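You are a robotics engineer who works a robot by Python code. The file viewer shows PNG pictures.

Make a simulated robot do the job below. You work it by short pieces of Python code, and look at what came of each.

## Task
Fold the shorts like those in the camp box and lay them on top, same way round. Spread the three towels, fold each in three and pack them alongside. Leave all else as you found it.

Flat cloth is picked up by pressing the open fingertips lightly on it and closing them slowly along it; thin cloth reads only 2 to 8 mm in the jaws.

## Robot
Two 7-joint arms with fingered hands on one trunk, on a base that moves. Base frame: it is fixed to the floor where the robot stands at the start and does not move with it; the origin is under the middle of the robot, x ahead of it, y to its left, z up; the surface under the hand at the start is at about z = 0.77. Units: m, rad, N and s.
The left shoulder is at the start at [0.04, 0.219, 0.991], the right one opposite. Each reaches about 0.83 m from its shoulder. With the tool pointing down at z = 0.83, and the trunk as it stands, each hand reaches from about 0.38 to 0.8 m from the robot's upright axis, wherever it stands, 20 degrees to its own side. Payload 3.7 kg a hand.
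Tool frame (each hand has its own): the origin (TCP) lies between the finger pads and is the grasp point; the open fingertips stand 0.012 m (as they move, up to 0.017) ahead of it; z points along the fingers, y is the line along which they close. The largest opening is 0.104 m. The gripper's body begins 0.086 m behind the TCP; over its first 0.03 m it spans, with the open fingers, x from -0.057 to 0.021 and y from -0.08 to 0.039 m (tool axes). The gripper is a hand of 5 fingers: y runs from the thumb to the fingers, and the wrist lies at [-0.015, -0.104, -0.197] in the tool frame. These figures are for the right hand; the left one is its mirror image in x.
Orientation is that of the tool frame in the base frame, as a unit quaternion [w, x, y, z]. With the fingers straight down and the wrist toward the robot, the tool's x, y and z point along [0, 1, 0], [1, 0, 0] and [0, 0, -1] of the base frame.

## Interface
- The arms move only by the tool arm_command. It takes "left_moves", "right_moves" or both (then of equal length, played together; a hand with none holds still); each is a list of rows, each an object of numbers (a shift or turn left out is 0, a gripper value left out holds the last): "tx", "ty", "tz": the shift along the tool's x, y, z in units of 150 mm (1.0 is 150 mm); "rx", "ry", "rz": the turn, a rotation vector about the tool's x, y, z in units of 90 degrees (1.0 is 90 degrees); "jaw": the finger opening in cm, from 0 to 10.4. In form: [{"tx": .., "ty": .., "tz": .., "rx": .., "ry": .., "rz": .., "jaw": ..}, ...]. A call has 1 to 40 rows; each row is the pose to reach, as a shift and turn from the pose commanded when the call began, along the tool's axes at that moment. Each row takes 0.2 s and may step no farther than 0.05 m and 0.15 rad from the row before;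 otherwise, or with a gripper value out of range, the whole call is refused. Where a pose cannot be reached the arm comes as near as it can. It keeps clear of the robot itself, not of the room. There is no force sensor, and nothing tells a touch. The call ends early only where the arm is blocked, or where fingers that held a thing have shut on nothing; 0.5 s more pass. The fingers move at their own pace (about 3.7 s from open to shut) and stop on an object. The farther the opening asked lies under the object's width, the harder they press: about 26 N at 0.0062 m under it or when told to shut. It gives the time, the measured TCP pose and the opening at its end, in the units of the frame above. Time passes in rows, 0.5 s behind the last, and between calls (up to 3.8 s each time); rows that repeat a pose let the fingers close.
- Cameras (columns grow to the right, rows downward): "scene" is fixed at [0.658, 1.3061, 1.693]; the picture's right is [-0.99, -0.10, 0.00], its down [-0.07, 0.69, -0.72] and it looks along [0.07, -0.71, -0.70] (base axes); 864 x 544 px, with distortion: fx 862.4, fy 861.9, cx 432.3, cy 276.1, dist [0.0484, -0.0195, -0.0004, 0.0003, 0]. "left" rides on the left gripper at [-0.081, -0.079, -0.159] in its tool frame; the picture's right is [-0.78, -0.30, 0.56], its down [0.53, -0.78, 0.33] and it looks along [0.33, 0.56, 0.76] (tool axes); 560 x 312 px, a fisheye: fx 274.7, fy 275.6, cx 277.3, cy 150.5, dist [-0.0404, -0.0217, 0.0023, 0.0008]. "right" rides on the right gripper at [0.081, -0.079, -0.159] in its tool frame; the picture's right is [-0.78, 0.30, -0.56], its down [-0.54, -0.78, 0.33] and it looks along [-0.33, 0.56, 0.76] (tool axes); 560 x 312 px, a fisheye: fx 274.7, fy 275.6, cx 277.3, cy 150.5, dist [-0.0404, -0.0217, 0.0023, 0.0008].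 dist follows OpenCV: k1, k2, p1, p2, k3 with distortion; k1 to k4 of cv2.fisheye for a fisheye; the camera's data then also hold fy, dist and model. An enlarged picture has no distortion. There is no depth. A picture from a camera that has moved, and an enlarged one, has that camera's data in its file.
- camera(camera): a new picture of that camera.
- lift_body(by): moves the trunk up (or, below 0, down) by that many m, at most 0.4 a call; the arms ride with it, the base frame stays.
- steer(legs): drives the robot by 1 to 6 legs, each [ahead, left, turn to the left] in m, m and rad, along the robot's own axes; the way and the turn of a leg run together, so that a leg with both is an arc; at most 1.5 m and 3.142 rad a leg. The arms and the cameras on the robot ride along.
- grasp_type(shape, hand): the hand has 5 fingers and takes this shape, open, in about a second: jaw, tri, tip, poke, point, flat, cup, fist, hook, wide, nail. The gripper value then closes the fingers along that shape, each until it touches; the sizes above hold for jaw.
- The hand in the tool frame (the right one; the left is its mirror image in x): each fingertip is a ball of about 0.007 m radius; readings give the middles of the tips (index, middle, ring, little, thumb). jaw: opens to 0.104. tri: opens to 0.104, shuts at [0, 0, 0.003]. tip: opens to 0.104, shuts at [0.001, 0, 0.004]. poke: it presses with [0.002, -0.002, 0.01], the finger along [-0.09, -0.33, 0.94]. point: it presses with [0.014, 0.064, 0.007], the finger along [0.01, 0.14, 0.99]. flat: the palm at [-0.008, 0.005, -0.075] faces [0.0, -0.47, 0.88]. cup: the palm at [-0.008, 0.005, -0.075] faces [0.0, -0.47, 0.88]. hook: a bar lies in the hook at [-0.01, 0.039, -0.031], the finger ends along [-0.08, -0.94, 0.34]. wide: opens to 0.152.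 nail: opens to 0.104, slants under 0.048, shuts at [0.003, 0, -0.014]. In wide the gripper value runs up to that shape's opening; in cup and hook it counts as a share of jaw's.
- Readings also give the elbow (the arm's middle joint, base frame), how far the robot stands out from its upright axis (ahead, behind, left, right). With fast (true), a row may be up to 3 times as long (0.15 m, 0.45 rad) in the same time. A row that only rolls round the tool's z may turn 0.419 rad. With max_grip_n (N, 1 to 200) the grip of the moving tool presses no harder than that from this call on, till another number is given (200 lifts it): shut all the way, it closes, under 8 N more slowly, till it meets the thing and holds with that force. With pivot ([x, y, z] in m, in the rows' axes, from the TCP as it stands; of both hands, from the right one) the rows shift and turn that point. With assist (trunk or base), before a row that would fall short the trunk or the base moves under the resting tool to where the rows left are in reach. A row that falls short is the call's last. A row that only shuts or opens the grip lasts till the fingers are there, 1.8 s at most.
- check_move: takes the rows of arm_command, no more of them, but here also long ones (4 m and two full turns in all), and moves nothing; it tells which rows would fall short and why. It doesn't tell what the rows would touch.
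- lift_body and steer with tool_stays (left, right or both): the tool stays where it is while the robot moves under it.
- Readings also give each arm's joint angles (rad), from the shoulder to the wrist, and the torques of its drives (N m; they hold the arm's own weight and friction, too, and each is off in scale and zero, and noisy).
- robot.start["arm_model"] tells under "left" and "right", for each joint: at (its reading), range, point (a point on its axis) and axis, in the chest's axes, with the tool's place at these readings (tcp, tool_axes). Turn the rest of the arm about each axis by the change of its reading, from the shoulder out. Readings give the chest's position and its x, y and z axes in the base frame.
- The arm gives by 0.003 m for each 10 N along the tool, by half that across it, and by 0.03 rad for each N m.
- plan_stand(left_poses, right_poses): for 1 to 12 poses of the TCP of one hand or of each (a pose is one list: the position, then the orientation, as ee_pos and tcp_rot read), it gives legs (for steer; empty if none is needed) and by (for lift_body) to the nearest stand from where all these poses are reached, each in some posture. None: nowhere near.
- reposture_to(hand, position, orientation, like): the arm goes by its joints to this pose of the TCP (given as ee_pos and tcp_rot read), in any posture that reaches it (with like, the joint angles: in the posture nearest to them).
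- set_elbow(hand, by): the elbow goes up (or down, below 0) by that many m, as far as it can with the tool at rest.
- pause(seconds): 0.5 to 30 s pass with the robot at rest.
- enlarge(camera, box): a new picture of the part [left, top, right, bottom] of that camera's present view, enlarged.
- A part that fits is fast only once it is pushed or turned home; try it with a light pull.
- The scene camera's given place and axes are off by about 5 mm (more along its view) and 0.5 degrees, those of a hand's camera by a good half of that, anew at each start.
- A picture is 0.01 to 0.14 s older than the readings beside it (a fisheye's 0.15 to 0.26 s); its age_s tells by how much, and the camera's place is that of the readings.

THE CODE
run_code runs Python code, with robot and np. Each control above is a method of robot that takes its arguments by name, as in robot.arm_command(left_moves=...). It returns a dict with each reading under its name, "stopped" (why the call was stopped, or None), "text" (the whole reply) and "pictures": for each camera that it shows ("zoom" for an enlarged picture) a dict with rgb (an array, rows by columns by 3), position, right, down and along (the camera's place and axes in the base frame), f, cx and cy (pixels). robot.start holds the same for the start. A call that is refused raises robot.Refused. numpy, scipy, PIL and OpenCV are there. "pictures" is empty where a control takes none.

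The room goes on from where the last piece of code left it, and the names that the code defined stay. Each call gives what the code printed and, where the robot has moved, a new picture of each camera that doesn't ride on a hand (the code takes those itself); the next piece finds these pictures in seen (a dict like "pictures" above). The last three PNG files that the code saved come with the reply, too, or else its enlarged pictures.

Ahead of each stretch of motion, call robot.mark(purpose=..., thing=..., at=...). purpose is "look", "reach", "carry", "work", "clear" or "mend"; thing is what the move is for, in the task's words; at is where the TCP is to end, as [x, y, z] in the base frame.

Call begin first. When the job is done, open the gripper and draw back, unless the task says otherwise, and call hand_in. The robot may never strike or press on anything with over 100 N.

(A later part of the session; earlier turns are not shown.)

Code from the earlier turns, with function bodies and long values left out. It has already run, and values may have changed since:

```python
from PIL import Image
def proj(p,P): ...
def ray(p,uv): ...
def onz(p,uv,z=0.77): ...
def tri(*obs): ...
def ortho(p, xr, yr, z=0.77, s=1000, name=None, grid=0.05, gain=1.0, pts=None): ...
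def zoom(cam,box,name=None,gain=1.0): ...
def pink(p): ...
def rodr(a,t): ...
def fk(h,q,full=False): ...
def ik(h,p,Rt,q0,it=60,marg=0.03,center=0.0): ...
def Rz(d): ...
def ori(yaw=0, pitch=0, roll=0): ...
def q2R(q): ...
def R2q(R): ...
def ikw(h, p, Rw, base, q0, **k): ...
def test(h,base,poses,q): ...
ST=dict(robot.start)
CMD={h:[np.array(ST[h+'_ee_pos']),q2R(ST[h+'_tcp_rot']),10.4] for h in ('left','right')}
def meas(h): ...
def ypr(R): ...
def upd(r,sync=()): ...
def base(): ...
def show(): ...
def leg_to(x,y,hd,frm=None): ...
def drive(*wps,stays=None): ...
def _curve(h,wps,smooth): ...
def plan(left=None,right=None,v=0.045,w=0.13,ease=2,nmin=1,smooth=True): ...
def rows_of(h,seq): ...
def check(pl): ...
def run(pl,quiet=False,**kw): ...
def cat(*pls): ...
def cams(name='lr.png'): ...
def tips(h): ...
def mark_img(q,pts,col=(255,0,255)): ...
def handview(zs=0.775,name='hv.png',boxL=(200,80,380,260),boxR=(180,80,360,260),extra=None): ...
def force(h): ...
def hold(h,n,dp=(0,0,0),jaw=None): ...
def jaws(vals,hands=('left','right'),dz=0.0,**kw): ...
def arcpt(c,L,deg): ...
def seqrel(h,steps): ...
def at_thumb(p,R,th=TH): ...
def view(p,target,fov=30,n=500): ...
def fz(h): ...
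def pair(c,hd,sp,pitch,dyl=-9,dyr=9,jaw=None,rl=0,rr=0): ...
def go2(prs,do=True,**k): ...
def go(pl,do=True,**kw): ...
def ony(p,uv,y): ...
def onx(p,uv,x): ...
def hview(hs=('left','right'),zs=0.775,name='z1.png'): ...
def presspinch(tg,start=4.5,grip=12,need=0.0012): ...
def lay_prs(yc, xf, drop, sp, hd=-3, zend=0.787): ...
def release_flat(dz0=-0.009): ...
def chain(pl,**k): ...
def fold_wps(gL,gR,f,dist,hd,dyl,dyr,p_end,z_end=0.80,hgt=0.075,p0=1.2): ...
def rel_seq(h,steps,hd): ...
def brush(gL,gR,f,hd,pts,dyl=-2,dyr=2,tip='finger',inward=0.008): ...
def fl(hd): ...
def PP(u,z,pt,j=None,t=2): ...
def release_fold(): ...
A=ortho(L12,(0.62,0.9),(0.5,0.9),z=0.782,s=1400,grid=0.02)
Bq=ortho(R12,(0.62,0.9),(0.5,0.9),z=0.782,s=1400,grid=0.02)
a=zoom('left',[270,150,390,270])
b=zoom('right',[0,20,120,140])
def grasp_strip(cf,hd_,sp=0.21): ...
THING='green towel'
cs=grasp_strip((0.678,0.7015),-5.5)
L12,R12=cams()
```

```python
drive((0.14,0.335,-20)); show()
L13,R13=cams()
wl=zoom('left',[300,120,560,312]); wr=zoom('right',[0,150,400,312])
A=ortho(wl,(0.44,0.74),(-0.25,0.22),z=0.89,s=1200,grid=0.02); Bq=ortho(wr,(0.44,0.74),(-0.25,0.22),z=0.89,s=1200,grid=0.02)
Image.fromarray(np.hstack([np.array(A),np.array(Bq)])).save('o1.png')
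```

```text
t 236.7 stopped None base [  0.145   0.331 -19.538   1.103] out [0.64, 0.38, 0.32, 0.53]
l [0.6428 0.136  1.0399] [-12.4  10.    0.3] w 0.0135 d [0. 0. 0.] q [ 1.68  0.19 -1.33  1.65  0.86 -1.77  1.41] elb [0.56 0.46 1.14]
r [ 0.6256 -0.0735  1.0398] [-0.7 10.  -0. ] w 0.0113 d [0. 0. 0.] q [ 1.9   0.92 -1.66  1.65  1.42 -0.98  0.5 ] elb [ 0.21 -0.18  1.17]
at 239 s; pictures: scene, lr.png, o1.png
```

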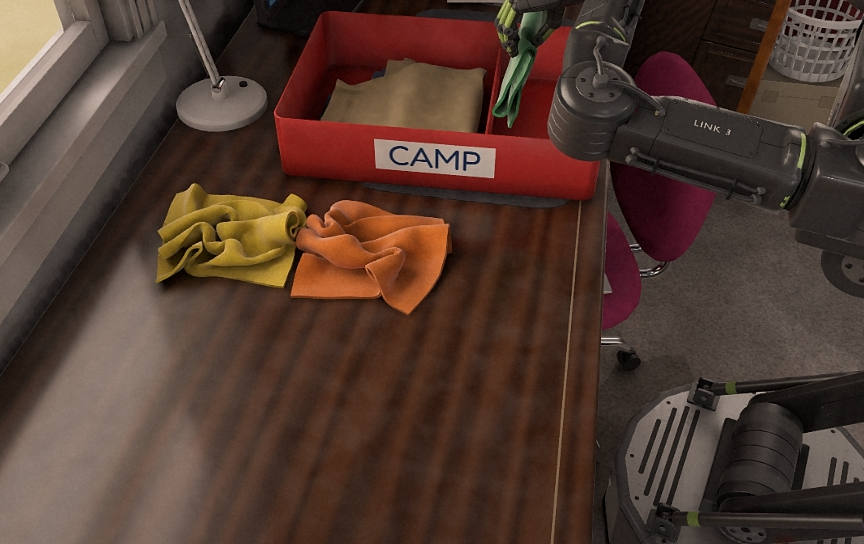

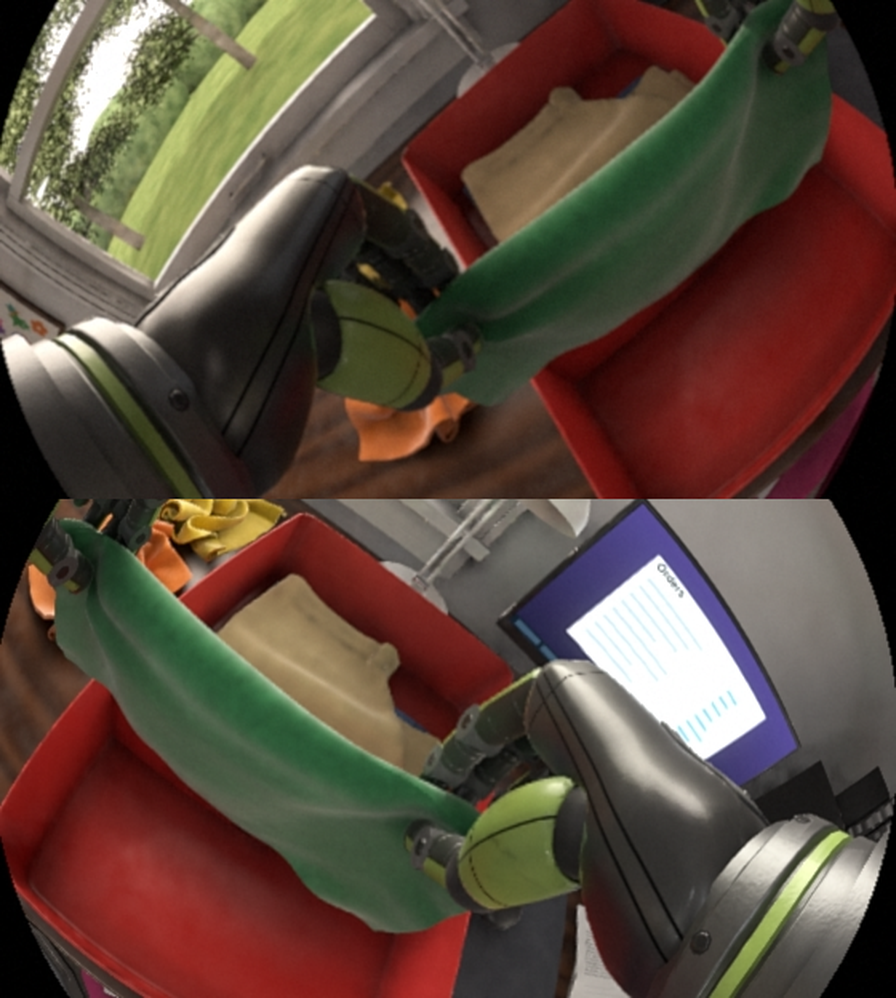

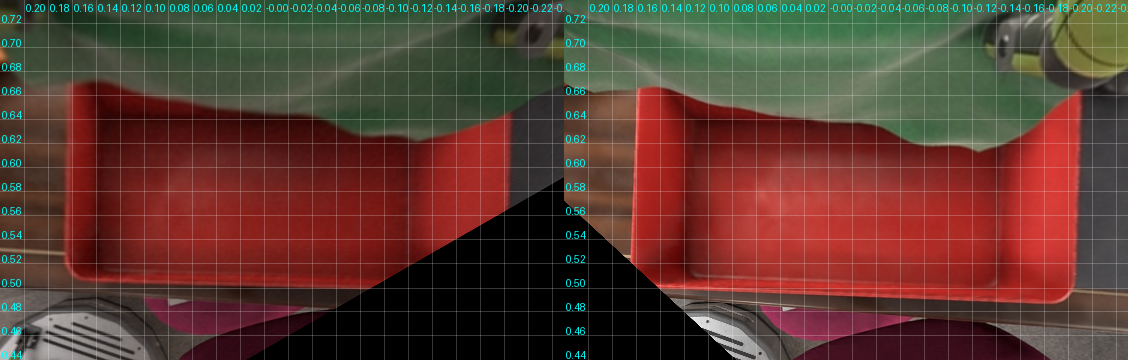

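```python
def box_prs(zs,drop=0.12,xe=0.555):
    # zs: height of what the strip is laid on
    H=-2.4; Y=lambda x:-0.0205-(x-0.58)*0.042
    Q=lambda x,z,pt:pair((x,Y(x),z),H,0.21,pt,-5,5)
    return [Q(0.648,max(zs+drop+0.07,1.02),10),Q(0.652,zs+drop+0.018,9),Q(0.640,zs+drop-0.002,6),Q(0.612,zs+drop-0.026,0),Q(0.58,zs+0.062,-8),Q(xe,zs+0.035,-15)]
go2(box_prs(0.775),v=[0.035,0.03,0.015,0.02,0.02,0.018],ease=1)
L13,R13=cams()
z_=zoom('scene',[440,0,660,140],'z2.png',1.6)
```

```text
rows 14 OK
t 241.8 stopped None base [  0.145   0.332 -19.538   1.103] out [0.61, 0.38, 0.27, 0.53]
l [0.5595 0.0857 0.8101] [ -7.4 -15.2  -0.4] w 0.011 d [0.1 0.2 0.1] q [ 1.29 -0.01 -1.45  1.39  0.88 -1.63  1.56] elb [0.53 0.4  1.02]
r [ 0.5508 -0.1234  0.8103] [  2.7 -15.    0.1] w 0.0106 d [0.2 1.  0.3] q [ 1.59  0.93 -1.84  1.51  1.51 -0.94  0.22] elb [ 0.22 -0.18  1.1 ]
at 242 s; pictures: scene, lr.png, z2.png
```

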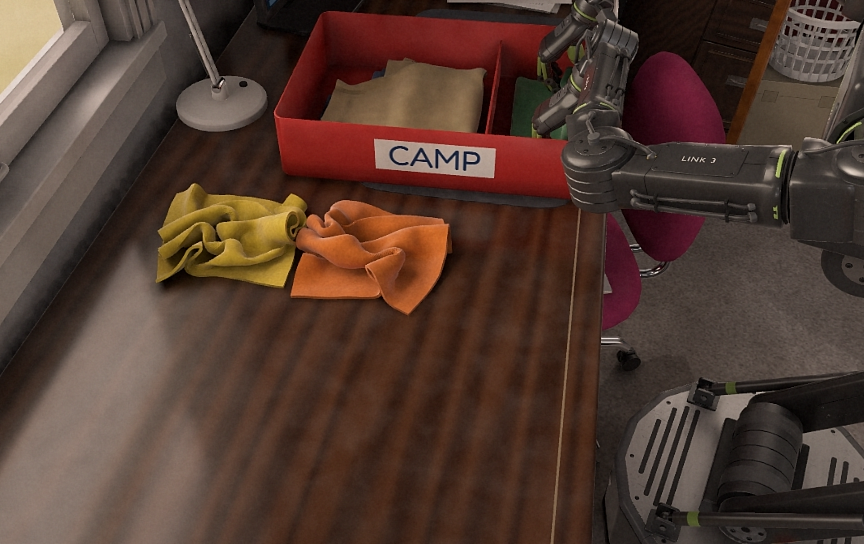

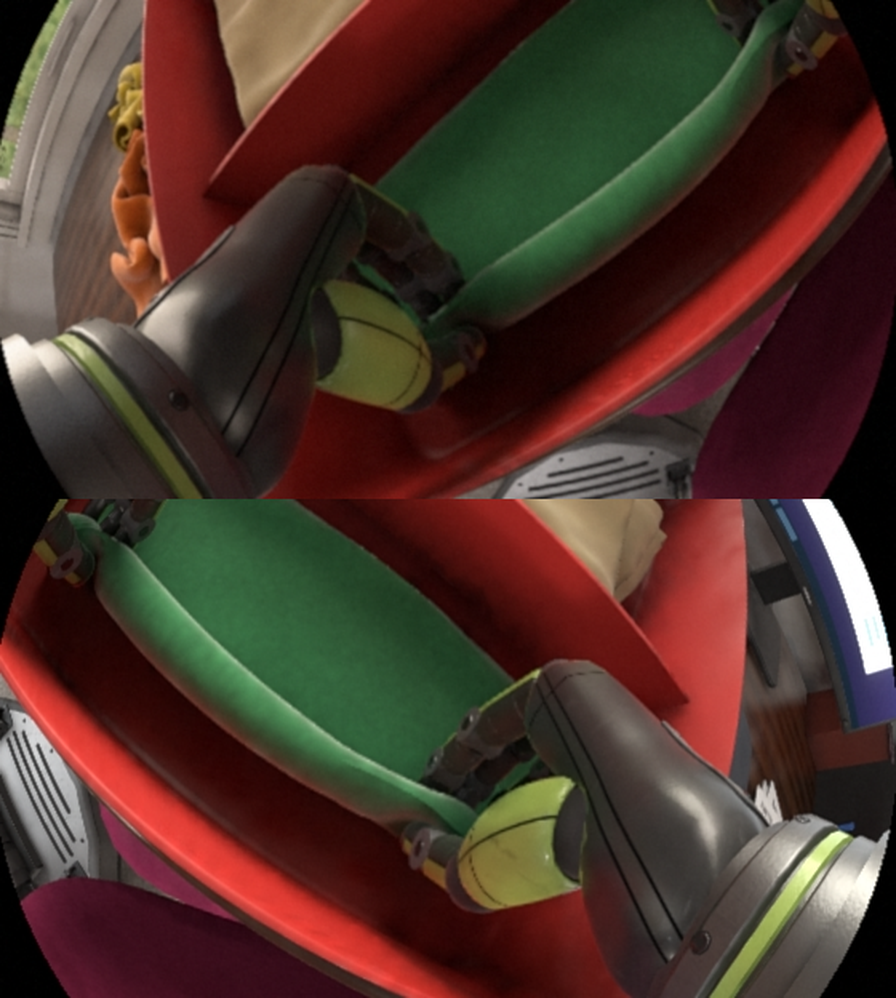

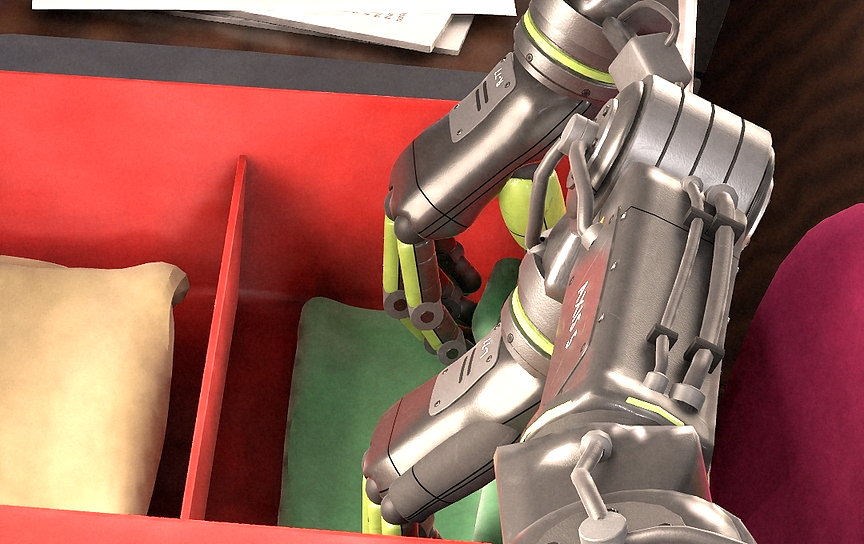

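```python
show()
```

```text
t 241.8 stopped None base [  0.145   0.332 -19.538   1.103] out [0.61, 0.38, 0.27, 0.53]
l [0.5595 0.0857 0.8101] [ -7.4 -15.2  -0.4] w 0.011 d [0.1 0.2 0.1] q [ 1.29 -0.01 -1.45  1.39  0.88 -1.63  1.56] elb [0.53 0.4  1.02]
r [ 0.5508 -0.1234  0.8103] [  2.7 -15.    0.1] w 0.0106 d [0.2 1.  0.3] q [ 1.59  0.93 -1.84  1.51  1.51 -0.94  0.22] elb [ 0.22 -0.18  1.1 ]
at 242 s; pictures: none, as the robot has not moved
```

```python
a,b=cams()
q=zoom('scene',(380,60,700,260),'z1.png',1.4)
p=robot.camera(camera='scene')['pictures']['scene']; Image.fromarray(p['rgb']).save('s.png')
```

```text
at 242 s; pictures: lr.png, z1.png, s.png
```

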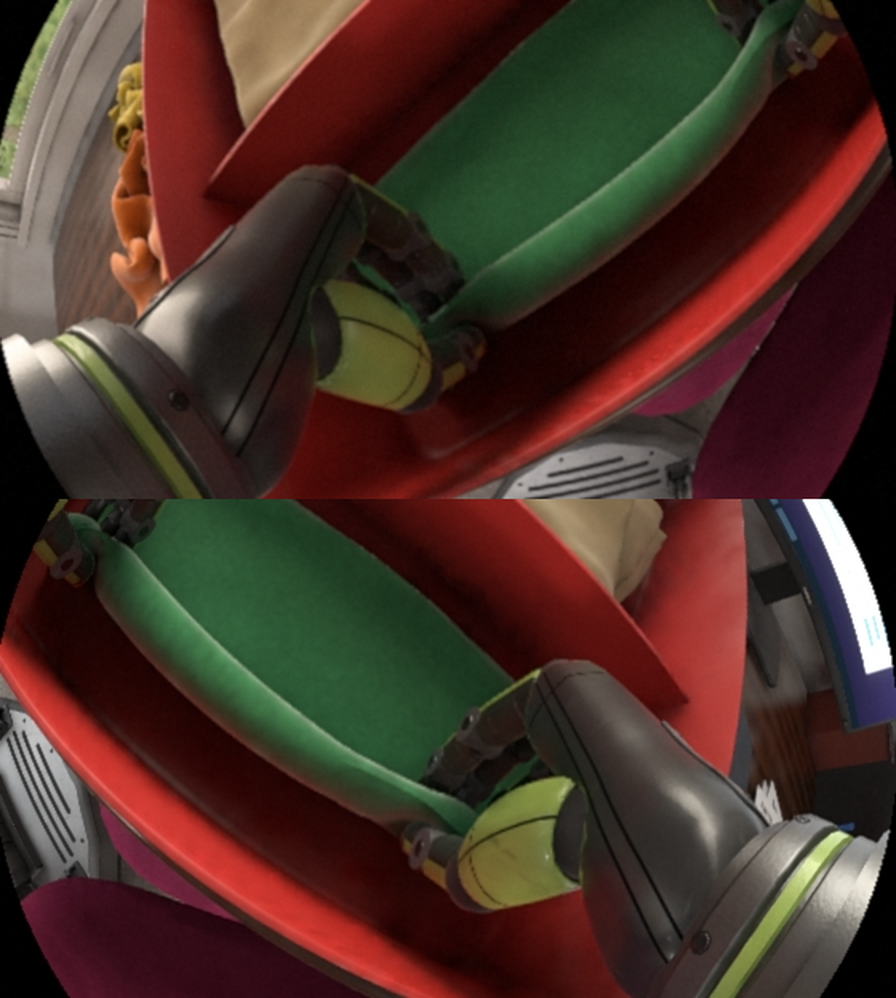

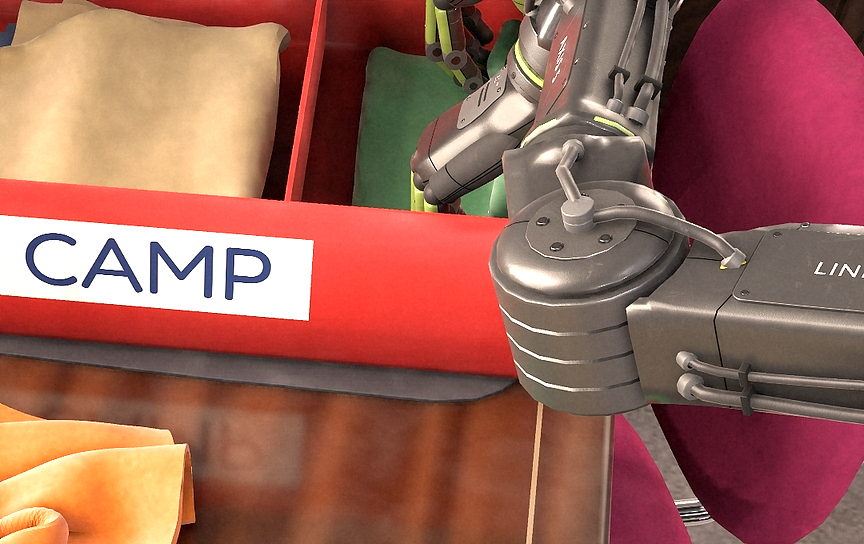

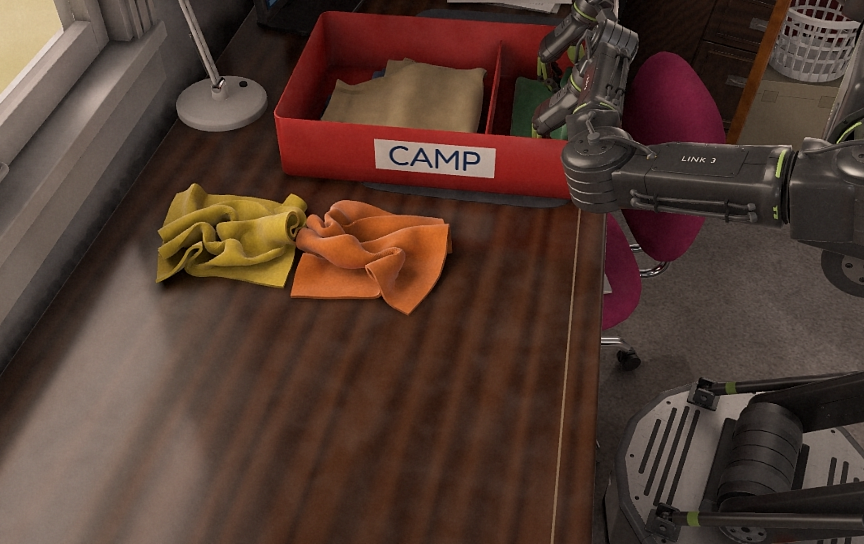

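```python
for uv in [(372,50),(364,80),(355,200)]:
    print(onz(q,uv,0.783))
for uv in [(440,100),(560,15),(630,0)]:
    print('L',onz(a,(uv[0]/1.6,uv[1]/1.6),0.783))
for uv in [(500,680-499),(400,580-499),(310,510-499)]:
    print('R',onz(b,(uv[0]/1.6,uv[1]/1.6),0.783))
A=ortho(a,(0.45,0.75),(-0.25,0.2),z=0.783,s=1400,gain=1.5);B=ortho(b,(0.45,0.75),(-0.25,0.2),z=0.783,s=1400,gain=1.5)
Image.fromarray(np.vstack([np.array(A),np.array(B)])).save('o.png')
print(tips('left'),tips('right'))
```

```text
[ 0.6437 -0.1935  0.783 ]
[ 0.6481 -0.1527  0.783 ]
[ 0.649  -0.0039  0.783 ]
L [0.6683 0.0296 0.783 ]
L [ 0.6567 -0.0554  0.783 ]
L [ 0.6348 -0.0915  0.783 ]
R [ 0.6446 -0.1277  0.783 ]
R [ 0.6532 -0.0477  0.783 ]
R [0.6542 0.0188 0.783 ]
[[0.5695 0.0782 0.8044]
 [0.572  0.095  0.8035]
 [0.5707 0.1122 0.8081]
 [0.5774 0.1267 0.8185]
 [0.5493 0.0863 0.8108]] [[ 0.5612 -0.1164  0.8027]
 [ 0.5612 -0.1342  0.8048]
 [ 0.5594 -0.1512  0.8077]
 [ 0.5645 -0.1659  0.8193]
 [ 0.5423 -0.121   0.8102]]
at 242 s; pictures: o.png
```

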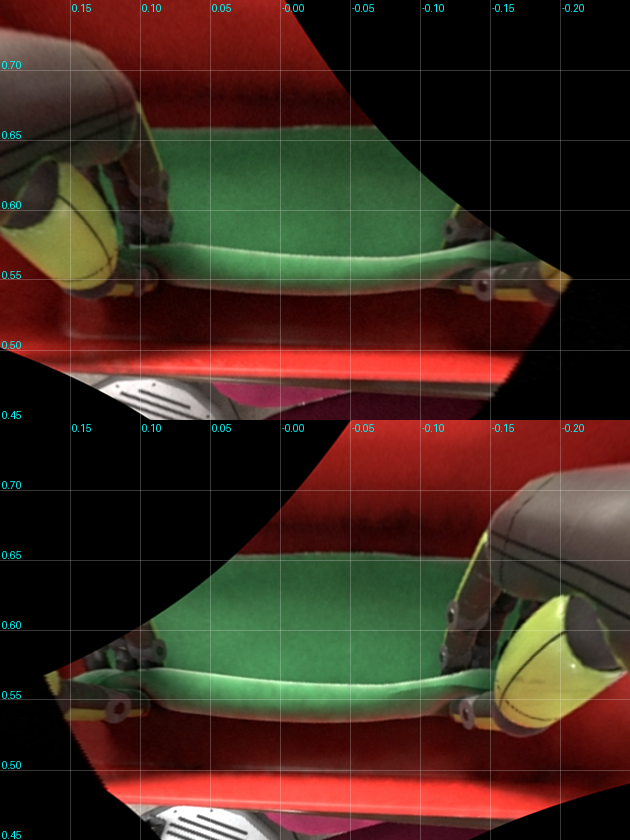

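```python
qo=zoom('scene',(270,185,470,330),'z1.png',1.15)
qy=zoom('scene',(130,170,330,315),'z2.png',1.15)
qq=zoom('scene',(140,150,480,350))
ortho(qq,(0.70,1.25),(0.12,0.55),z=0.774,s=1700,name='o.png',gain=1.2)
print(qo['rgb'].shape)
```

```text
(544, 864, 3)
at 242 s; pictures: z1.png, z2.png, o.png
```

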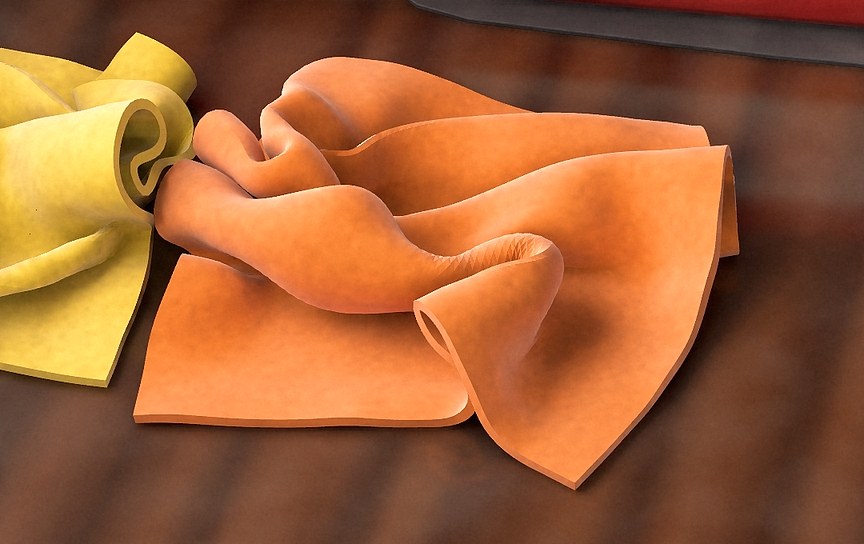

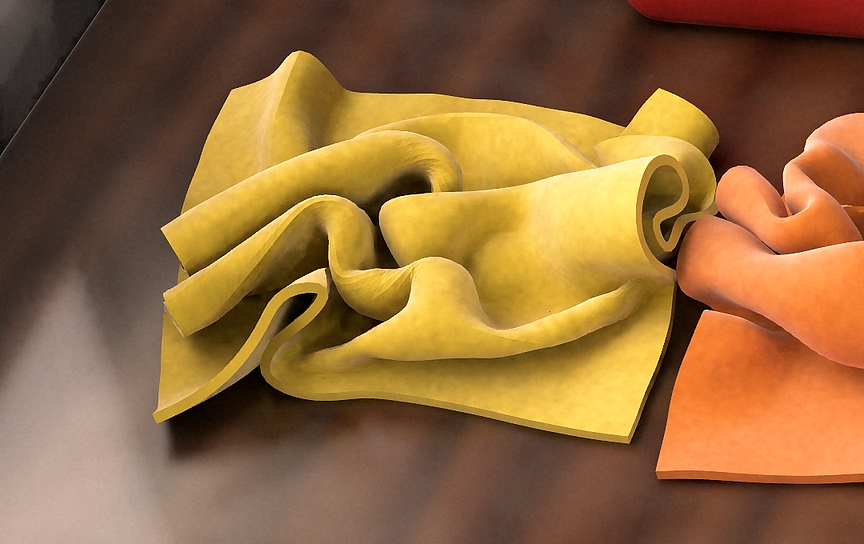

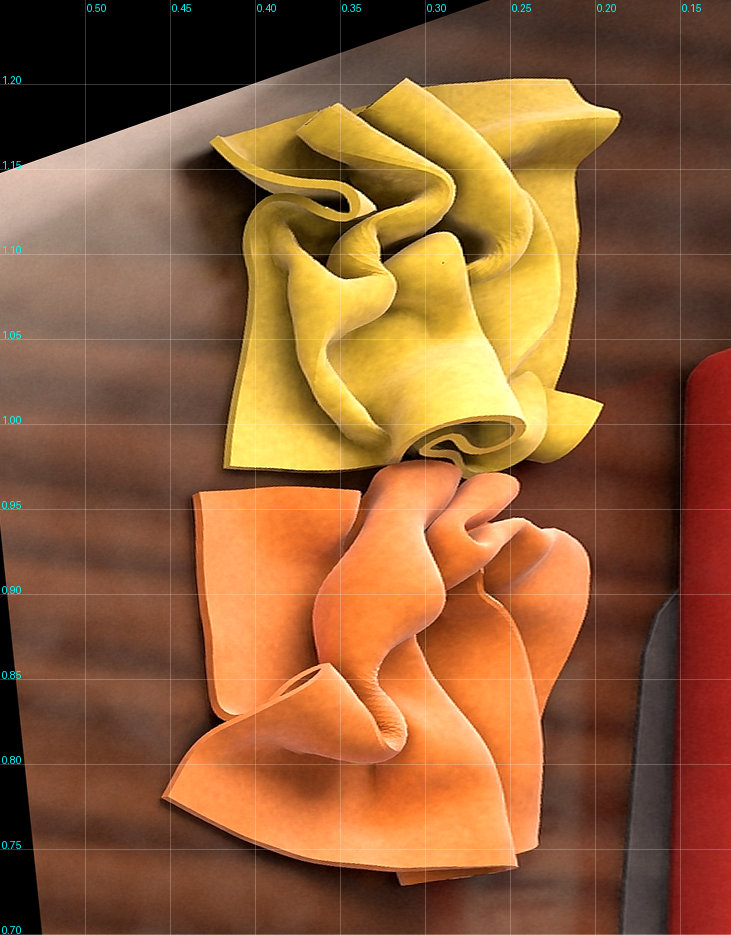

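```python
A_=onz(qo,(575,483),0.774); B_=onz(qo,(134,414),0.774)
print(A_,B_,[onz(qo,uv,0.775) for uv in [(510,447),(640,408),(200,414),(152,320)]])
am=robot.start['arm_model']['left']
print({k:(v if k!='joints' else None) for k,v in am.items()} if isinstance(am,dict) else am)
print(robot.start['chest position'])
```

```text
[0.7811 0.4516 0.774 ] [0.9601 0.4323 0.774 ] [array([0.8087, 0.4359, 0.775 ]), array([0.7602, 0.4093, 0.775 ]), array([0.9337, 0.4305, 0.775 ]), array([0.9642, 0.3796, 0.775 ])]
{'at': [1.05854, 1.26501, -0.3639, 1.85511, 1.30935, -1.71566, 0.3824], 'range': [[-1.15192, 2.96706], [-0.40143, 2.56563], [-2.56563, 2.56563], [0.03491, 2.51327], [-2.86234, 2.86234], [-2.00713, 2.00713], [-3.00197, 3.00197]], 'point': [[0.0385, 0.1488, 0.0009], [0.0385, 0.2173, 0.001], [0.0635, 0.3081, -0.0128], [0.1369, 0.5177, -0.0321], [0.2069, 0.5006, 0.031], [0.3362, 0.4266, 0.1631], [0.3693, 0.4273, 0.1192]], 'axis': [[0.0, -1.0, -0.0018], [0.4889, -0.0016, 0.8723], [-0.2626, -0.9539, 0.1454], [0.6034, -0.2799, -0.7467], [-0.6491, 0.3716, -0.6638], [-0.2916, -0.9275, -0.2341], [-0.6015, -0.0125, 0.7987]], 'slides': [False, False, False, False, False, False, False], 'tcp': [0.4407, 0.4144, -0.0343], 'tool_axes': [[-0.0069, 0.9999, 0.0104], [1.0, 0.0069, -0.0003], [-0.0003, 0.0104, -0.9999]]}
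[0.0012, 0.0017, 0.9905]
at 242 s; pictures: none, as the robot has not moved
```

```python
def cpose(c,diag,yaw=None,z=0.779,roll=0,pitch=1.5,d=0.0425):
    yaw=diag if yaw is None else yaw
    u=lambda a:np.array([np.cos(np.radians(a)),np.sin(np.radians(a)),0])
    p=np.array([c[0],c[1],z])+(d-0.0295)*u(diag)+0.0295*u(yaw)
    return p,ori(yaw,pitch,roll)
qL=np.array(ST['left_joint angles']);qR=np.array(ST['right_joint angles'])
def best(h,p,R,b,seeds):
    o=[]
    for s in seeds:
        q_,e,a_=ikw(h,p,R,b,s,center=0.1,it=120); o.append((e+0.1*a_,q_,e,a_))
    o.sort(key=lambda t:t[0]); return o[0]
for bx,by in [(0.27,0.46),(0.25,0.55),(0.25,0.62)]:
  for hd_ in (-20,-30,-40,-50):
    for cz in (0.95,1.03):
        b_=(bx,by,hd_,cz)
        s=''
        for yl in (-132,-115):
            o=best('left',*cpose(B_,-132,yl),b_,[qL]); s+=' L%d e%.3f a%.2f'%(yl,o[2],o[3])
        for yr in (-72,-55):
            o=best('right',*cpose(A_,-72,yr),b_,[qR]); s+=' R%d e%.3f a%.2f'%(yr,o[2],o[3])
        print(b_,s)
```

```text
(0.27, 0.46, -20, 0.95)  L-132 e0.040 a0.05 L-115 e0.023 a0.03 R-72 e0.019 a0.07 R-55 e0.000 a0.00
(0.27, 0.46, -20, 1.03)  L-132 e0.042 a0.04 L-115 e0.026 a0.02 R-72 e0.026 a0.05 R-55 e0.000 a0.00
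(0.27, 0.46, -30, 0.95)  L-132 e0.013 a0.02 L-115 e0.000 a0.00 R-72 e0.075 a0.22 R-55 e0.066 a0.18
(0.27, 0.46, -30, 1.03)  L-132 e0.015 a0.02 L-115 e0.000 a0.00 R-72 e0.093 a0.21 R-55 e0.066 a0.13
(0.27, 0.46, -40, 0.95)  L-132 e0.000 a0.00 L-115 e0.000 a0.00 R-72 e0.111 a0.30 R-55 e0.122 a0.33
(0.27, 0.46, -40, 1.03)  L-132 e0.000 a0.00 L-115 e0.000 a0.00 R-72 e0.153 a0.38 R-55 e0.137 a0.30
(0.27, 0.46, -50, 0.95)  L-132 e0.000 a0.00 L-115 e0.000 a0.00 R-72 e0.145 a0.36 R-55 e0.164 a0.41
(0.27, 0.46, -50, 1.03)  L-132 e0.000 a0.00 L-115 e0.000 a0.00 R-72 e0.206 a0.50 R-55 e0.213 a0.53
(0.25, 0.55, -20, 0.95)  L-132 e0.082 a0.09 L-115 e0.057 a0.08 R-72 e0.000 a0.00 R-55 e0.000 a0.00
(0.25, 0.55, -20, 1.03)  L-132 e0.084 a0.09 L-115 e0.069 a0.06 R-72 e0.000 a0.00 R-55 e0.000 a0.00
(0.25, 0.55, -30, 0.95)  L-132 e0.050 a0.05 L-115 e0.035 a0.03 R-72 e0.025 a0.07 R-55 e0.004 a0.02
(0.25, 0.55, -30, 1.03)  L-132 e0.052 a0.05 L-115 e0.035 a0.05 R-72 e0.026 a0.06 R-55 e0.005 a0.02
(0.25, 0.55, -40, 0.95)  L-132 e0.021 a0.02 L-115 e0.002 a0.01 R-72 e0.072 a0.18 R-55 e0.080 a0.19
(0.25, 0.55, -40, 1.03)  L-132 e0.023 a0.02 L-115 e0.009 a0.03 R-72 e0.067 a0.16 R-55 e0.086 a0.15
(0.25, 0.55, -50, 0.95)  L-132 e0.000 a0.00 L-115 e0.000 a0.00 R-72 e0.145 a0.38 R-55 e0.147 a0.37
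(0.25, 0.55, -50, 1.03)  L-132 e0.000 a0.00 L-115 e0.000 a0.00 R-72 e0.156 a0.31 R-55 e0.165 a0.33
(0.25, 0.62, -20, 0.95)  L-132 e0.104 a0.11 L-115 e0.089 a0.07 R-72 e0.000 a0.00 R-55 e0.000 a0.00
(0.25, 0.62, -20, 1.03)  L-132 e0.108 a0.10 L-115 e0.093 a0.06 R-72 e0.000 a0.00 R-55 e0.000 a0.00
(0.25, 0.62, -30, 0.95)  L-132 e0.075 a0.08 L-115 e0.048 a0.08 R-72 e0.000 a0.00 R-55 e0.000 a0.00
(0.25, 0.62, -30, 1.03)  L-132 e0.078 a0.08 L-115 e0.062 a0.05 R-72 e0.000 a0.00 R-55 e0.000 a0.00
(0.25, 0.62, -40, 0.95)  L-132 e0.044 a0.04 L-115 e0.028 a0.03 R-72 e0.051 a0.09 R-55 e0.034 a0.07
(0.25, 0.62, -40, 1.03)  L-132 e0.046 a0.04 L-115 e0.029 a0.04 R-72 e0.060 a0.11 R-55 e0.036 a0.07
(0.25, 0.62, -50, 0.95)  L-132 e0.017 a0.01 L-115 e0.000 a0.00 R-72 e0.121 a0.29 R-55 e0.107 a0.24
(0.25, 0.62, -50, 1.03)  L-132 e0.021 a0.02 L-115 e0.000 a0.00 R-72 e0.133 a0.23 R-55 e0.117 a0.22
at 242 s; pictures: none, as the robot has not moved
```

```python
for b_ in [(0.25,0.66,-25,1.10),(0.25,0.68,-25,1.10),(0.25,0.66,-22,1.10),(0.25,0.68,-28,1.10),(0.25,0.64,-22,1.10)]:
    s=''
    for B2,yl in [((0.82,0.47),-125),((0.83,0.44),-132),((0.80,0.50),-115)]:
        o=best('left',*cpose(B2,yl),b_,[qL]); s+=' L e%.3f q4 %.2f'%(o[2],o[1][3])
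    o=best('right',*cpose(A_,-72),b_,[qR]); s+=' R e%.3f a%.2f'%(o[2],o[3])+str(np.round(o[1],2))
    o=best('right',*cpose((0.53,0.47),-45,z=0.8),b_,[o[1]]); s+=' R2 e%.3f a%.2f'%(o[2],o[3])
    print(b_,s)
robot.mark(purpose='clear',thing='green towel',at=[0.56,-0.123,0.96])
hd=-2.4
steps=[(0.0,-0.002,-15,2.5),(-0.001,-0.004,-15,3.8),(-0.002,-0.003,-15,4.0),(-0.003,0.006,-15,4.0),(-0.004,0.022,-15,4.0),(-0.004,0.05,-13,4.0),(-0.002,0.09,-9,4.5),(0.004,0.13,-4,4.5),(0.012,0.155,0,4.5)]
pl={h:rel_seq(h,steps,hd) for h in CMD}
go(pl)
a,b=cams()
q=zoom('scene',(380,0,700,200),'z1.png',1.4)
A=ortho(a,(0.45,0.75),(-0.25,0.2),z=0.785,s=1400,gain=1.5);B=ortho(b,(0.45,0.75),(-0.25,0.2),z=0.785,s=1400,gain=1.5)
Image.fromarray(np.vstack([np.array(A),np.array(B)])).save('o.png')
```

```text
(0.25, 0.66, -25, 1.1)  L e0.000 q4 0.43 L e0.023 q4 0.06 L e0.000 q4 0.95 R e0.000 a0.00[ 1.41 -0.15 -1.79  0.84  0.93 -1.53  1.93] R2 e0.000 a0.00
(0.25, 0.68, -25, 1.1)  L e0.003 q4 0.08 L e0.035 q4 0.38 L e0.000 q4 0.86 R e0.000 a0.00[ 1.41 -0.1  -1.79  0.86  0.93 -1.51  1.91] R2 e0.000 a0.00
(0.25, 0.66, -22, 1.1)  L e0.003 q4 0.07 L e0.033 q4 0.39 L e0.000 q4 0.85 R e0.000 a0.00[ 1.42 -0.06 -1.79  0.94  0.93 -1.56  1.98] R2 e0.000 a0.00
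(0.25, 0.68, -28, 1.1)  L e0.000 q4 0.44 L e0.023 q4 0.06 L e0.000 q4 0.96 R e0.000 a0.00[ 1.4  -0.2  -1.79  0.76  0.92 -1.48  1.85] R2 e0.000 a0.00
(0.25, 0.64, -22, 1.1)  L e0.000 q4 0.41 L e0.023 q4 0.06 L e0.000 q4 0.94 R e0.000 a0.00[ 1.41 -0.11 -1.79  0.91  0.94 -1.58  1.99] R2 e0.000 a0.00
rows 9 OK
t 244.3 stopped None base [  0.145   0.332 -19.538   1.103] out [0.62, 0.38, 0.27, 0.56]
l [0.5721 0.0858 0.9649] [-7.4  0.1 -0.2] w 0.0437 d [ 0.7  0.8 -0.1] q [ 1.65 -0.01 -1.46  1.54  0.99 -1.78  1.67] elb [0.54 0.4  1.13]
r [ 0.5629 -0.1238  0.9657] [ 2.4 -0.2  0. ] w 0.0446 d [0.3 1.1 0.7] q [ 1.82  1.08 -1.7   1.68  1.55 -1.01  0.25] elb [ 0.17 -0.19  1.14]
at 244 s; pictures: scene, lr.png, z1.png, o.png
```

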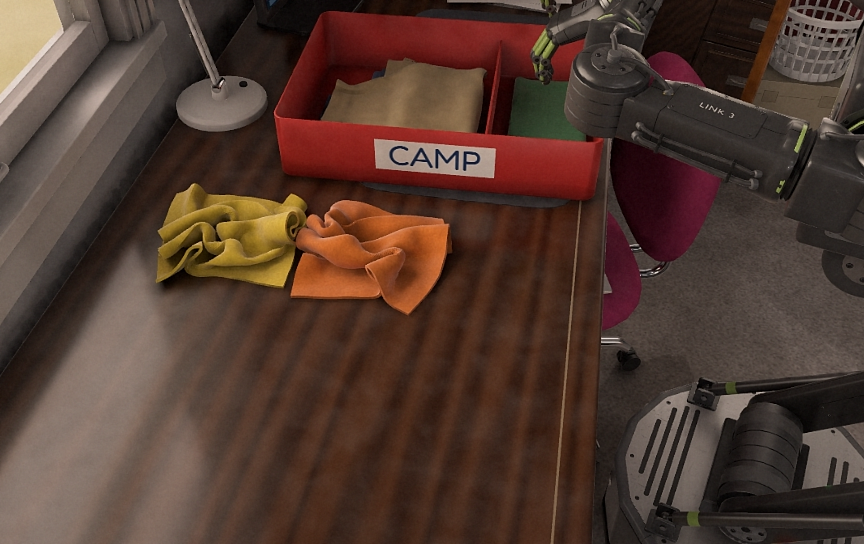

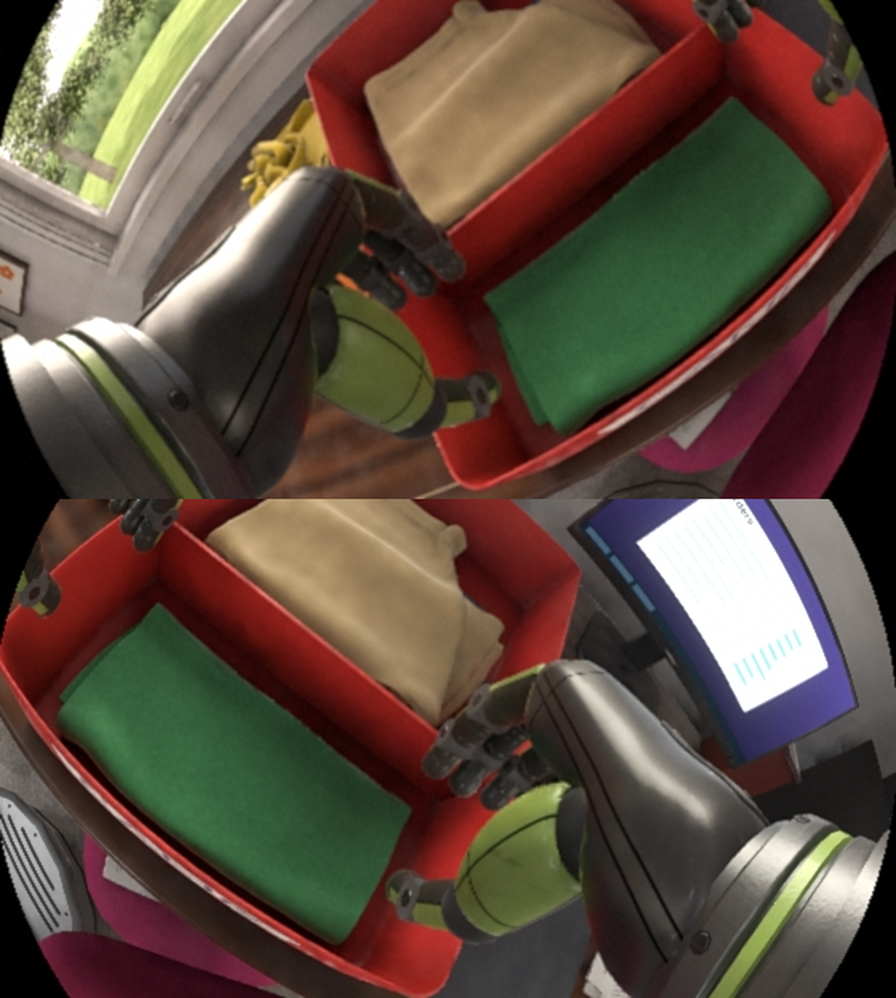

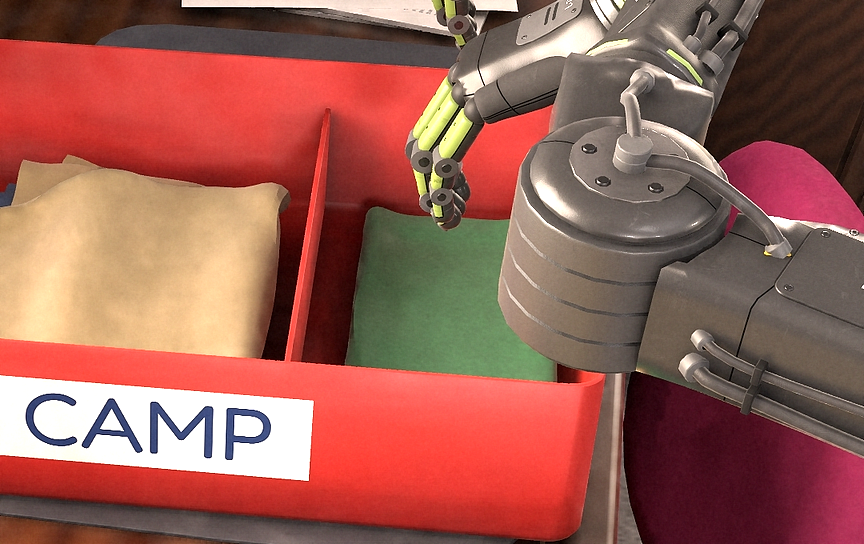

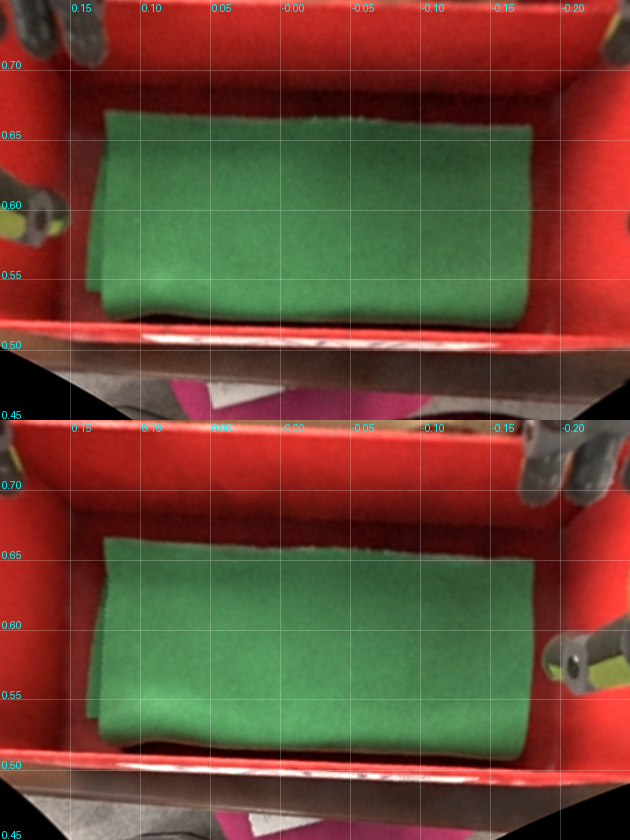

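```python
THING='orange towel'
pA,RA=cpose(A_,-73,-78)
robot.mark(purpose='reach',thing=THING,at=pA.tolist())
r=drive((0.248,0.65,-27)); show()
pl=plan(left=[(np.array([0.68,0.55,0.99]),ori(-45,2),4.5),(np.array([0.74,0.70,0.97]),ori(-80,2),4.5)],
        right=[(np.array([0.69,0.29,0.945]),ori(-40,1.5),4.5),(pA+[0,0,0.07],RA,4.5)],v=0.045)
go(pl)
a,b=cams()
qs=hview(('right',),0.775)
```

```text
t 246.9 stopped None base [  0.247   0.646 -26.872   1.104] out [0.62, 0.38, 0.27, 0.56]
l [0.6406 0.3494 0.9655] [-14.4   0.   -0.3] w 0.0437 d [0. 0. 0.] q [ 1.65 -0.01 -1.46  1.54  0.99 -1.78  1.67] elb [0.65 0.66 1.13]
r [0.6054 0.1423 0.9661] [-4.5 -0.3 -0. ] w 0.0446 d [0. 0. 0.] q [ 1.82  1.08 -1.7   1.68  1.55 -1.02  0.25] elb [0.21 0.12 1.14]
rows 12 OK
t 250.5 stopped None base [  0.249   0.65  -26.872   1.104] out [0.64, 0.38, 0.6, 0.28]
l [0.7403 0.6997 0.9699] [-79.9   2.1   0. ] w 0.0437 d [ 0.3 -0.3 -0.1] q [ 1.43  1.36 -1.2   2.02  1.82 -1.13 -0.28] elb [0.59 1.06 1.1 ]
r [0.7917 0.4102 0.8492] [-78.1   1.4  -0.1] w 0.0446 d [ 0.7 -0.1  0.2] q [ 1.51 -0.22 -1.72  0.8   1.   -1.67  1.93] elb [0.5  0.38 1.08]
at 251 s; pictures: scene, lr.png, z1.png
```

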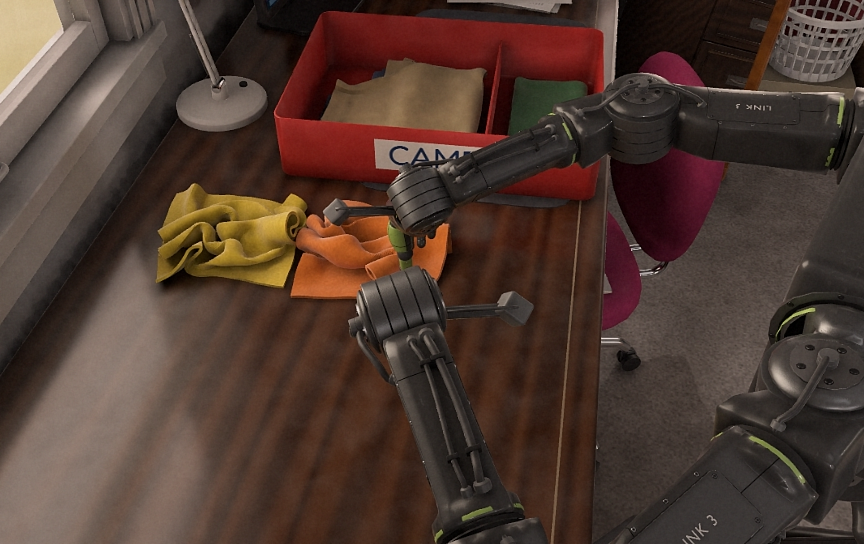

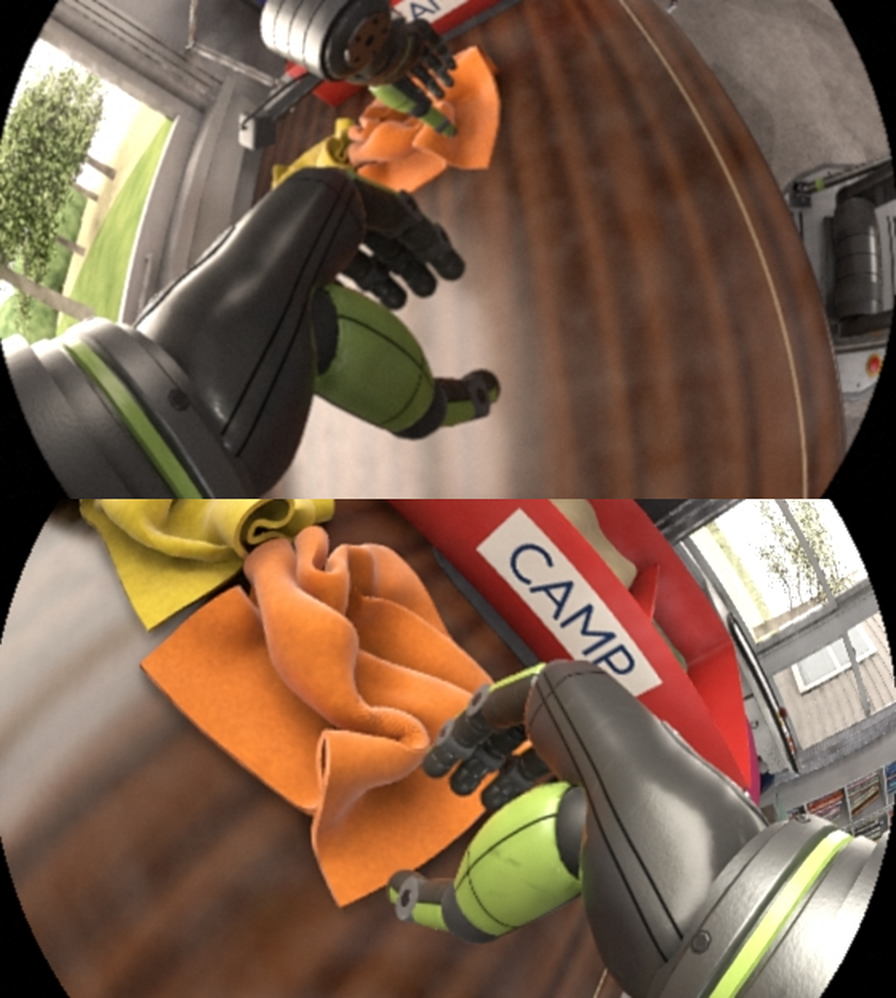

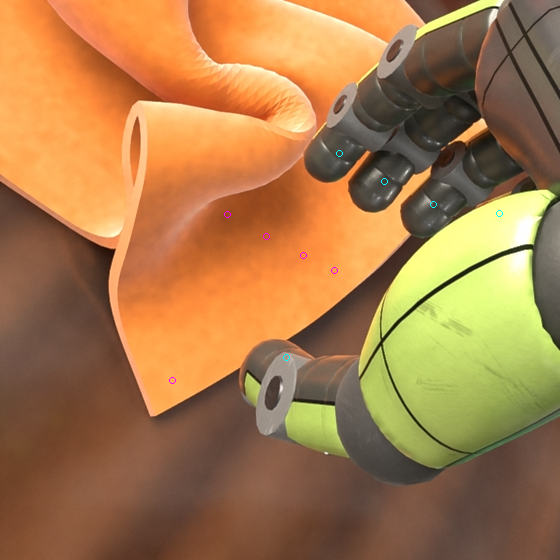

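```python
qr=qs['right']
print('corner',tri((qo,(575,485)),(qr,(151,413))),onz(qr,(151,413),0.774))
print('pleat top edge',tri((qo,(416,301)),(qr,(135,102))))
print('ridge bend',tri((qo,(548,245)),(qr,(305,120))))
print('edge foot',onz(qr,(113,295),0.778),onz(qr,(260,352),0.775),onz(qr,(400,240),0.778))
print(tips('right'))
qb=zoom('right',(60,0,330,270))
ortho(qb,(0.70,1.0),(0.25,0.52),z=0.774,s=2400,name='o.png',pts=tips('right'))
```

```text
corner (array([0.7827, 0.4481, 0.7679]), [0.0012, 0.0012]) [0.7856 0.4503 0.774 ]
pleat top edge (array([0.853 , 0.3916, 0.8069]), [0.0017, 0.0017])
ridge bend (array([0.8056, 0.3433, 0.7973]), [0.0009, 0.0009])
edge foot [0.8183 0.4315 0.778 ] [0.7656 0.4135 0.775 ] [0.7392 0.3399 0.778 ]
[[0.8034 0.3826 0.8459]
 [0.7868 0.3785 0.8459]
 [0.7707 0.3742 0.8493]
 [0.7566 0.3698 0.8621]
 [0.7861 0.4392 0.8456]]
at 251 s; pictures: o.png
```

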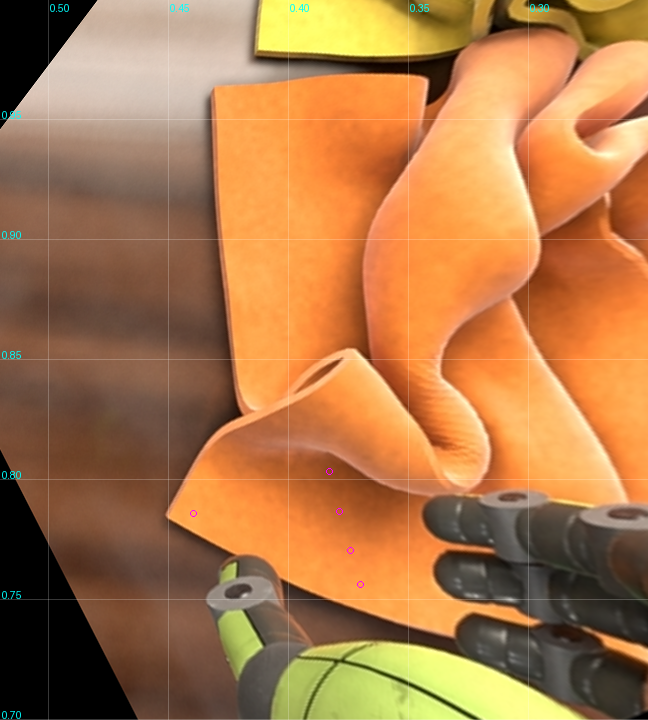

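```python
pA=np.array([0.7875,0.408,0.779]); RA=ori(-88,1.5)
robot.mark(purpose='reach',thing=THING,at=pA.tolist())
if go(plan(right=[(pA+[0,0,0.024],RA,4.5)],v=0.022,ease=1)):
    presspinch({'right':(pA,RA)},start=4.5,grip=12)
qs=hview(('right',),0.775)
a,b=cams()
```

```text
rows 3 OK
t 251.6 stopped None base [  0.249   0.65  -26.872   1.103] out [0.63, 0.38, 0.6, 0.28]
l [0.7398 0.7    0.9699] [-79.9   2.1   0.2] w 0.0437 d [-0.2  0.  -0.1] q [ 1.43  1.36 -1.2   2.03  1.82 -1.14 -0.28] elb [0.59 1.06 1.1 ]
r [0.7885 0.4073 0.8024] [-88.1   1.8  -0. ] w 0.0446 d [ 1.  -0.7 -0.6] q [ 1.39 -0.34 -1.68  0.53  0.9  -1.67  1.98] elb [0.5  0.42 1.05]
give {'right': np.float64(3.7)} {'right': np.float64(0.7827)}
t 254.3 stopped None base [  0.248   0.65  -26.872   1.103] out [0.63, 0.38, 0.6, 0.29]
l [0.7396 0.7002 0.97  ] [-79.9   2.1   0.2] w 0.0437 d [-0.4  0.2  0. ] q [ 1.43  1.36 -1.2   2.03  1.82 -1.14 -0.28] elb [0.59 1.06 1.1 ]
r [0.7894 0.4063 0.7812] [-88.1   2.1  -0.1] w 0.0175 d [ 1.9 -1.7  2.7] q [ 1.34 -0.39 -1.69  0.42  0.87 -1.61  1.95] elb [0.49 0.43 1.04]
right [[0.0056, 0.0134, 0.0029], [-0.0109, 0.0139, 0.0022], [-0.0277, 0.0118, 0.001], [-0.0431, 0.0146, -0.0117], [0.0021, -0.0058, -0.0004]]
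at 254 s; pictures: scene, z1.png, lr.png
```

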